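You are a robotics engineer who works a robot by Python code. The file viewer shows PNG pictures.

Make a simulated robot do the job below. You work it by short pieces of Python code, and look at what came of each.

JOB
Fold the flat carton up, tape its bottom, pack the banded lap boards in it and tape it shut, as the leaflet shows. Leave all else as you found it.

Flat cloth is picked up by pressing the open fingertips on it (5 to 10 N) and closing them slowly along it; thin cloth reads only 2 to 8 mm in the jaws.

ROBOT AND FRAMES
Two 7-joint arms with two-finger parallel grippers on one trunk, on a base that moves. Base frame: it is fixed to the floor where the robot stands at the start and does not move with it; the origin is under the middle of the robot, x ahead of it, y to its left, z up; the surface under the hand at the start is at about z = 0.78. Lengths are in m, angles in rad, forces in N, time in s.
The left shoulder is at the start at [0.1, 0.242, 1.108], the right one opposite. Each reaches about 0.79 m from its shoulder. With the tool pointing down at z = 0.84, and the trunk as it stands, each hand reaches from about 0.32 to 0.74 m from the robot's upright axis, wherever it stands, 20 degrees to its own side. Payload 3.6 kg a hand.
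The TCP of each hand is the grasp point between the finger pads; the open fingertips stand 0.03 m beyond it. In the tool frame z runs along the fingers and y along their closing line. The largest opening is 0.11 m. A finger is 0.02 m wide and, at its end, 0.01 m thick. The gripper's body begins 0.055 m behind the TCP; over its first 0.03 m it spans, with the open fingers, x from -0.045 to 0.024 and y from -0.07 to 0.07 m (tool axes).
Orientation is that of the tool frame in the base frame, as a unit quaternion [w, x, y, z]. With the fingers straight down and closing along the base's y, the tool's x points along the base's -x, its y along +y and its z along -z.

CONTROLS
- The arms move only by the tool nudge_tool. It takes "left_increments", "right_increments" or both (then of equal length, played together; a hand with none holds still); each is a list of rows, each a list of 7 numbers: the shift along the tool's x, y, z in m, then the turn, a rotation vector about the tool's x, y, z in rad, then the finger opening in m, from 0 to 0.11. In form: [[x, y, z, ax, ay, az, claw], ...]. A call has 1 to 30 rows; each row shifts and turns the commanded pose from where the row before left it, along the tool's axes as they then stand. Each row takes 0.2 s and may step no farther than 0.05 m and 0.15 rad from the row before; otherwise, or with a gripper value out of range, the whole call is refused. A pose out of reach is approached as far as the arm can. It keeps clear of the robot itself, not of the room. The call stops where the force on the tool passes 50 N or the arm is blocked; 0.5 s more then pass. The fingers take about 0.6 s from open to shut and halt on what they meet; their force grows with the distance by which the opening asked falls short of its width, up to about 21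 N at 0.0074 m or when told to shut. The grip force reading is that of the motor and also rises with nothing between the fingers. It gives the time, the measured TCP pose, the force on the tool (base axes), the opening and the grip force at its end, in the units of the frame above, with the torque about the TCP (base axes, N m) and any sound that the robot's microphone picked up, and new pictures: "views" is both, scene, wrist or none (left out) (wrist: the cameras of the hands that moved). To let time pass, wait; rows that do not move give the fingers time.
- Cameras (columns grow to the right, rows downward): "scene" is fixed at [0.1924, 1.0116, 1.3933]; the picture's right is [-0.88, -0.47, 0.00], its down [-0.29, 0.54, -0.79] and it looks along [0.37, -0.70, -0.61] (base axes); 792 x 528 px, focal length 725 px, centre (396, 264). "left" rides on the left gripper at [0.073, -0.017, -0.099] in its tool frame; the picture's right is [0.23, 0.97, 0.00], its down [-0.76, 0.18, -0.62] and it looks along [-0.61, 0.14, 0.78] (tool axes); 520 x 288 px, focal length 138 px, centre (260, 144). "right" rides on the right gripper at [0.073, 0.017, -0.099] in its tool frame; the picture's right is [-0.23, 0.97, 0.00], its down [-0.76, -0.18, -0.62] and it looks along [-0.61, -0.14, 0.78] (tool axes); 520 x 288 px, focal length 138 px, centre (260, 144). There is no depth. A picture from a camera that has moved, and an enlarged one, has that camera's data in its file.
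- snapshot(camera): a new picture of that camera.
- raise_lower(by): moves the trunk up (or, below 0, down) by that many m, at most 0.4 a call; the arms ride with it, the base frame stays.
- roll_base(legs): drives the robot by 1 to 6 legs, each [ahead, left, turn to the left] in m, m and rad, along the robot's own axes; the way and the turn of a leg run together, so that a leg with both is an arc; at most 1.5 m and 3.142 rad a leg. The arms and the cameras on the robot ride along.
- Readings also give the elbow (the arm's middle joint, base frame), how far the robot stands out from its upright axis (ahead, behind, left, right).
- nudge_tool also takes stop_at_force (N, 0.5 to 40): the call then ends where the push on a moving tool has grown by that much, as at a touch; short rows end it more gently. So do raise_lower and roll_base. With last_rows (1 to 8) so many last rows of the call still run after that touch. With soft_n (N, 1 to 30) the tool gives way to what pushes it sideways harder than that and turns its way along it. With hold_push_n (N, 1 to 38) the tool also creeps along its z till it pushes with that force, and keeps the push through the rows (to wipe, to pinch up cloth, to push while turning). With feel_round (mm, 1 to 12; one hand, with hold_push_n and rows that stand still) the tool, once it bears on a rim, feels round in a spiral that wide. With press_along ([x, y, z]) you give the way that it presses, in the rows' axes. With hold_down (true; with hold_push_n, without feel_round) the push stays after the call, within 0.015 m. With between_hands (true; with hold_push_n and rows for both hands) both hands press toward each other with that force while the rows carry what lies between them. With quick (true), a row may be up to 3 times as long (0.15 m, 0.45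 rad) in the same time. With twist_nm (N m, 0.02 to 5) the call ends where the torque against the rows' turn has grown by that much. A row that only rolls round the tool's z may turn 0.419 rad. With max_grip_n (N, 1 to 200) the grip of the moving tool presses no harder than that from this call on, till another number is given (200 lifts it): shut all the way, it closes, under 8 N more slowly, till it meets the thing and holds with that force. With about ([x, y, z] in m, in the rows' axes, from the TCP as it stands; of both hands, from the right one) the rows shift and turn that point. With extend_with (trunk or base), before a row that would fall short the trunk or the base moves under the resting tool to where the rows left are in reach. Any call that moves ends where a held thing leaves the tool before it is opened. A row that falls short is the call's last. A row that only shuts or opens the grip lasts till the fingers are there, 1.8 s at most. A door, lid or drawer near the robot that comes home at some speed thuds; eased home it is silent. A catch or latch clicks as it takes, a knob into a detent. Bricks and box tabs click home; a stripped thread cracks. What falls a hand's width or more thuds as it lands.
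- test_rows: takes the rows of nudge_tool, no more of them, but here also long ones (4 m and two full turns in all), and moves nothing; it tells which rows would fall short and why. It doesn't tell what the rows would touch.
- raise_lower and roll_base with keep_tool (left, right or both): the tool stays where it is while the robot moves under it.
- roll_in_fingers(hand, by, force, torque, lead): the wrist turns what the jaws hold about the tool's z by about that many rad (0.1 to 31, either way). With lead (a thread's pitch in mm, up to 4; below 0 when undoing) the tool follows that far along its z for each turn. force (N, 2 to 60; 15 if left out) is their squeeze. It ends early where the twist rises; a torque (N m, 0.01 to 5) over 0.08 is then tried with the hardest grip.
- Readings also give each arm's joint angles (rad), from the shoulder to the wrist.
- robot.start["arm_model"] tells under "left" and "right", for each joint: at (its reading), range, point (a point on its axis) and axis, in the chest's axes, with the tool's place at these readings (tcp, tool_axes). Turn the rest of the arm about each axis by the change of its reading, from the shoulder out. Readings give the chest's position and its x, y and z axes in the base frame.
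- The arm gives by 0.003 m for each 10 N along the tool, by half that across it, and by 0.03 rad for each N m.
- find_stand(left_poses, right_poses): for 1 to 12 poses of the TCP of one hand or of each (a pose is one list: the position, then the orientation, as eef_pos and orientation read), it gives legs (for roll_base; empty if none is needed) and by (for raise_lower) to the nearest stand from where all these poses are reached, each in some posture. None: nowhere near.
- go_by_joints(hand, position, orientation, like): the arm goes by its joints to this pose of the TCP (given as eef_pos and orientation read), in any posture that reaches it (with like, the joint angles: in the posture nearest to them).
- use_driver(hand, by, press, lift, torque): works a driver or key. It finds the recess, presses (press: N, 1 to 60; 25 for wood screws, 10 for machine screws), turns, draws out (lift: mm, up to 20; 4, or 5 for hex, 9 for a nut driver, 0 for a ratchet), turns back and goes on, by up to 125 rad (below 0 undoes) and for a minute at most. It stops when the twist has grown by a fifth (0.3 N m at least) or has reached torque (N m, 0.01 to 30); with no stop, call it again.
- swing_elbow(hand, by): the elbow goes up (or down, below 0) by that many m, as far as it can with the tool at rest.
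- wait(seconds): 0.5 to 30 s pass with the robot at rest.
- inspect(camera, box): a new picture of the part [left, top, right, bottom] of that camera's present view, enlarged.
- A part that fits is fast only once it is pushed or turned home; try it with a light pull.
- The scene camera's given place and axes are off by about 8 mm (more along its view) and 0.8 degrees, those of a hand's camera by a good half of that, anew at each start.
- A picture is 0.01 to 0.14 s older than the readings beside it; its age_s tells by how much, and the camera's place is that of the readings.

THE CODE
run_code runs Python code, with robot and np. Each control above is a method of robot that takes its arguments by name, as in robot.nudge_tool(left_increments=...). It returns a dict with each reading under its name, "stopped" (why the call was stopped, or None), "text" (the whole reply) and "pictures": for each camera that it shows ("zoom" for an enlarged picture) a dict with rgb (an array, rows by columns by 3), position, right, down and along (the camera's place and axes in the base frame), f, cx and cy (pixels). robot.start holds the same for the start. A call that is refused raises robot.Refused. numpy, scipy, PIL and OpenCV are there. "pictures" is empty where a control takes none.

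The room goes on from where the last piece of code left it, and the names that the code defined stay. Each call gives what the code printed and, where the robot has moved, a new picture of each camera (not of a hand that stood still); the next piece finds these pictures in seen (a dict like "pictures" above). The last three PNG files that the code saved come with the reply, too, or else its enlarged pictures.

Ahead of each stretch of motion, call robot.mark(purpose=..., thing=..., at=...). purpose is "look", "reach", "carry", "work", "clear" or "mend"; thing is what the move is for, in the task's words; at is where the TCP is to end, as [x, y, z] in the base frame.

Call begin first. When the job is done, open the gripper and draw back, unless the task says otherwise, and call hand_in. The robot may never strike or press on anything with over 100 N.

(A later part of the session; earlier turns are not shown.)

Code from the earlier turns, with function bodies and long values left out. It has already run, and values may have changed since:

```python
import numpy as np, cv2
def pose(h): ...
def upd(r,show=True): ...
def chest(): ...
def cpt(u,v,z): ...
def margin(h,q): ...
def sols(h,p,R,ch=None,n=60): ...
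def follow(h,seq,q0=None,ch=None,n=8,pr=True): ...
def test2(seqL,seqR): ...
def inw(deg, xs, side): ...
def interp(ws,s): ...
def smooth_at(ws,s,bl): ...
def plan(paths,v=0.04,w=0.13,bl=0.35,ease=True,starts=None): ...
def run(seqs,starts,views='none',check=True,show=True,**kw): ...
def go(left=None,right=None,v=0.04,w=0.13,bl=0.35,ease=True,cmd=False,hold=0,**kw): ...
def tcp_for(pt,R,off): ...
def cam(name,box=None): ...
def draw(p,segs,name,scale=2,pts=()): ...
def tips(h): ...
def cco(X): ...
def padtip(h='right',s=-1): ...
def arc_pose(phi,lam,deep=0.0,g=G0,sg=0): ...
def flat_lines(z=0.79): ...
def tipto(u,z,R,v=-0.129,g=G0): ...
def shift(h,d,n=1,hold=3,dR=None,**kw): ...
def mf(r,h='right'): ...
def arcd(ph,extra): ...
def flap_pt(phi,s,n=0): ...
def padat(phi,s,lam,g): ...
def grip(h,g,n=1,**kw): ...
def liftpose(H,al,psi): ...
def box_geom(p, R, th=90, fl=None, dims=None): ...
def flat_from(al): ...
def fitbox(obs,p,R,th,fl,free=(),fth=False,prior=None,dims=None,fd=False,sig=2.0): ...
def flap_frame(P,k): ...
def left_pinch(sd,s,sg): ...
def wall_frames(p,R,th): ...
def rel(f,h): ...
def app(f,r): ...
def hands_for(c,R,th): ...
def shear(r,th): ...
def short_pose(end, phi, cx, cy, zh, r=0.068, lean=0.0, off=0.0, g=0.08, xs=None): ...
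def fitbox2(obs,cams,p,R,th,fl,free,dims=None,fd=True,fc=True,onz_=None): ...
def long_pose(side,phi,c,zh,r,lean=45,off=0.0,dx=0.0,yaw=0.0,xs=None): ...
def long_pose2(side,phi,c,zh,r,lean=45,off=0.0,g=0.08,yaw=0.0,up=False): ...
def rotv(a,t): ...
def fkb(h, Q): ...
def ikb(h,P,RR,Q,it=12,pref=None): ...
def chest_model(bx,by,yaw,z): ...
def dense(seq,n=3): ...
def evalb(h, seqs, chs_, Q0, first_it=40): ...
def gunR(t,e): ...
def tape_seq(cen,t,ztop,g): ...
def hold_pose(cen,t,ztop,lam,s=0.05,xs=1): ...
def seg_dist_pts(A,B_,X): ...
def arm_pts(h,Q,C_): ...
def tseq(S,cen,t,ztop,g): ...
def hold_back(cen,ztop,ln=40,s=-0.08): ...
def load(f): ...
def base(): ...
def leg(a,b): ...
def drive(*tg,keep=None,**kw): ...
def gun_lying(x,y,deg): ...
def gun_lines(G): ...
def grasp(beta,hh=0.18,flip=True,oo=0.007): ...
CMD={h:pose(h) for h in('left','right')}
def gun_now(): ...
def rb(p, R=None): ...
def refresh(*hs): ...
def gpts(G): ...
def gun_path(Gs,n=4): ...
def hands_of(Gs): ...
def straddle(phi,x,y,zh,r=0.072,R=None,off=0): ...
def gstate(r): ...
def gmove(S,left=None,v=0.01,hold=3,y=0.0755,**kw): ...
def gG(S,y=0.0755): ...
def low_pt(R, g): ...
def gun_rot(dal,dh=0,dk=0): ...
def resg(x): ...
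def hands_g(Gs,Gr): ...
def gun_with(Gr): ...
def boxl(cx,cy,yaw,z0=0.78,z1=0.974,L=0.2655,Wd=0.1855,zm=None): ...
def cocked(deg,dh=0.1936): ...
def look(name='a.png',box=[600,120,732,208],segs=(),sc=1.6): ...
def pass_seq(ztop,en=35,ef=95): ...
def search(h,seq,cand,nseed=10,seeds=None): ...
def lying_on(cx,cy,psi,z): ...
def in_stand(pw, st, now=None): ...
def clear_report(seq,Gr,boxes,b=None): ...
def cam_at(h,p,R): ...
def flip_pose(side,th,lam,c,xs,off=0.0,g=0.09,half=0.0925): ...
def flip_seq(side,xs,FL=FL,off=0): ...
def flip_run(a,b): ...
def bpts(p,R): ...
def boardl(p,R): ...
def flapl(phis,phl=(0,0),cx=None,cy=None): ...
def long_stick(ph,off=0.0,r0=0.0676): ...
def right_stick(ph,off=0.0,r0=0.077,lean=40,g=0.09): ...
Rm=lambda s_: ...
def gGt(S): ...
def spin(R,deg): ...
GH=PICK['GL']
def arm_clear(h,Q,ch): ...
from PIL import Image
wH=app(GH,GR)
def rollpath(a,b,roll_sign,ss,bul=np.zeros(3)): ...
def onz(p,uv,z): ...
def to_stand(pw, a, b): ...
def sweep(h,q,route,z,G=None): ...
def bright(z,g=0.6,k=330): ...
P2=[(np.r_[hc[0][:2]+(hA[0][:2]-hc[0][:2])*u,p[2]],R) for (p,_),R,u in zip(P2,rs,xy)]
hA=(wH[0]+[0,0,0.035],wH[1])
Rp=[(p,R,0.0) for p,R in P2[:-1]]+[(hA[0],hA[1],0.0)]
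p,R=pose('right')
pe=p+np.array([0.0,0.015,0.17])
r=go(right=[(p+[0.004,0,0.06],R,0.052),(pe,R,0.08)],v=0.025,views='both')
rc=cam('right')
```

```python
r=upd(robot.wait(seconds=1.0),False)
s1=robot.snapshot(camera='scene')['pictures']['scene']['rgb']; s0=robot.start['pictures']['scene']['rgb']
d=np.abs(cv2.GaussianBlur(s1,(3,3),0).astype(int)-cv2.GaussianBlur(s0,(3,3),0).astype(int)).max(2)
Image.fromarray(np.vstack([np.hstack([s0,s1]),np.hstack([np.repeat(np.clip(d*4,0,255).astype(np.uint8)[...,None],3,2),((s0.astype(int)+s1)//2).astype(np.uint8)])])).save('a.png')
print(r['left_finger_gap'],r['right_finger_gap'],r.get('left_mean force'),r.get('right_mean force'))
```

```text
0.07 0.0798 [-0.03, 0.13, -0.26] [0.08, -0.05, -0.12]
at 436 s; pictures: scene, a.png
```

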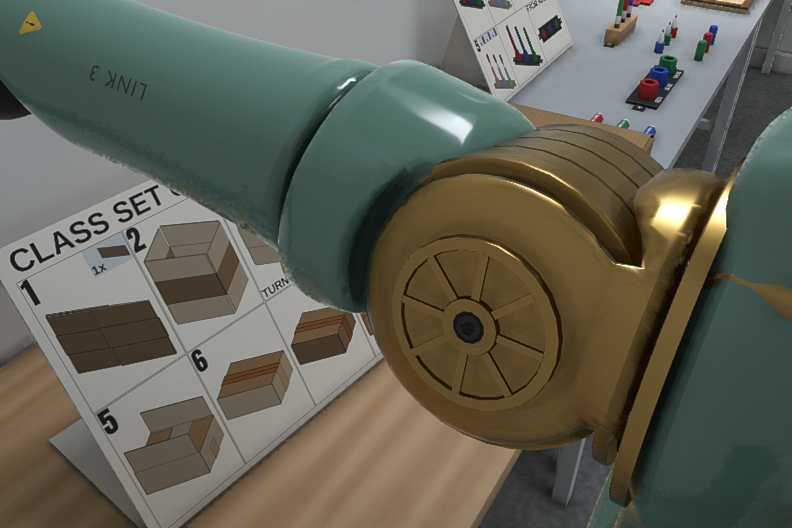

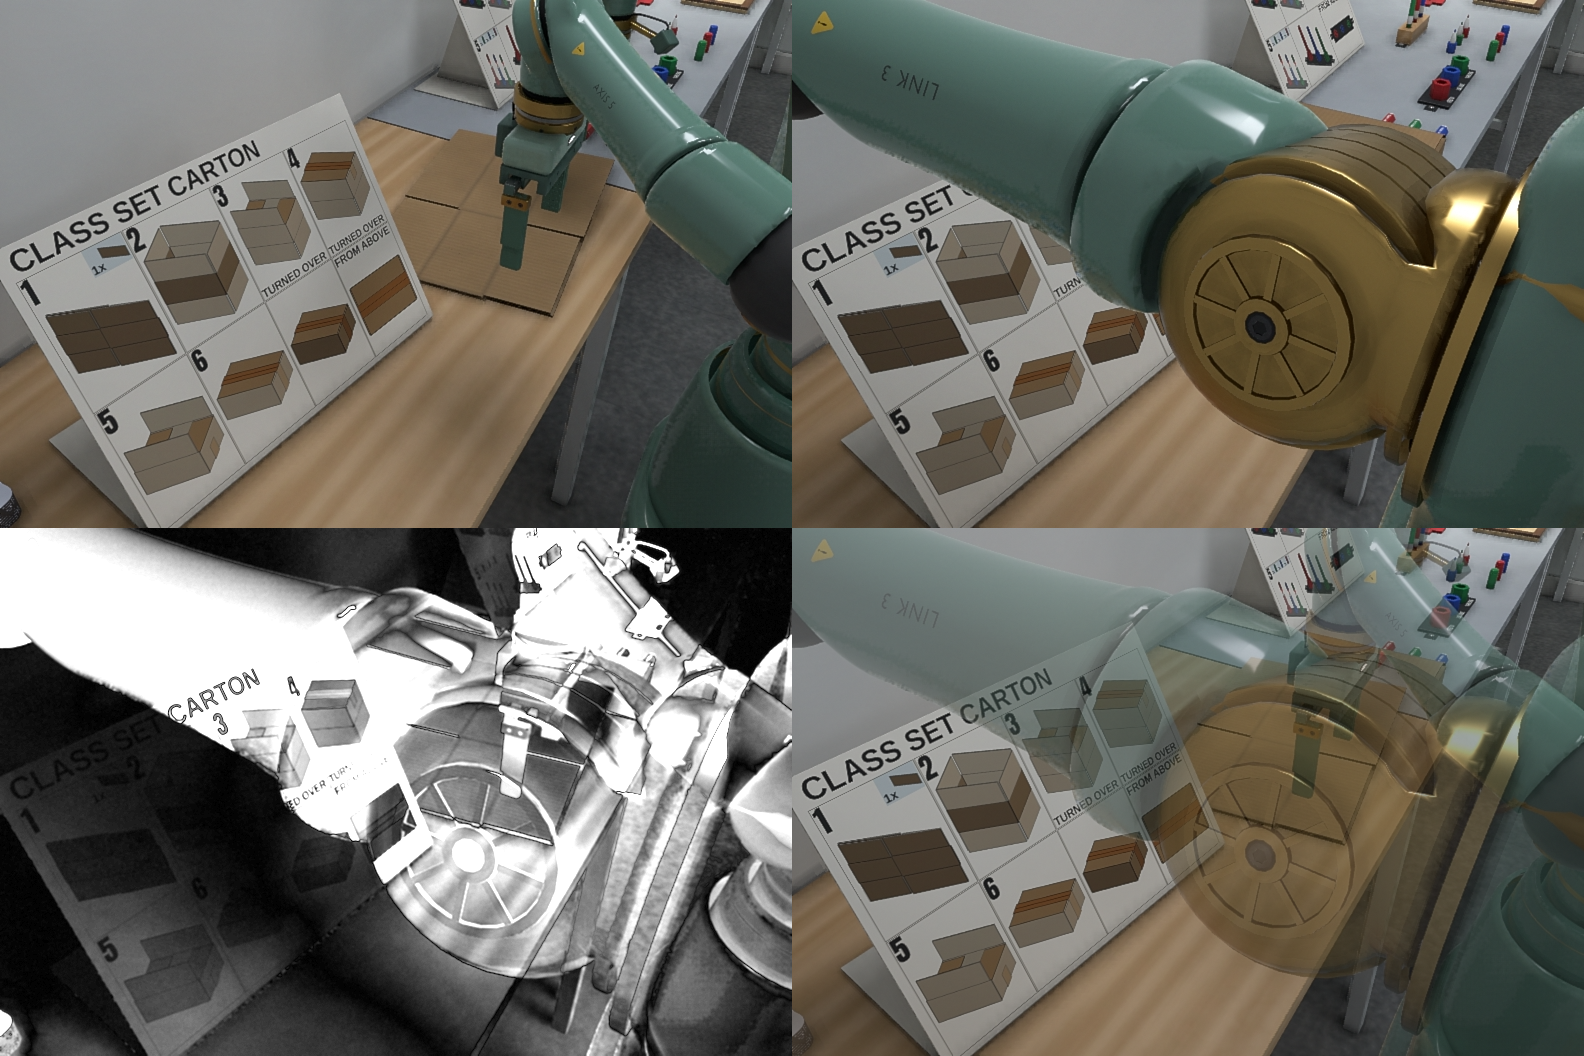

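Request:
hand_in()

```text
Handed in.
```

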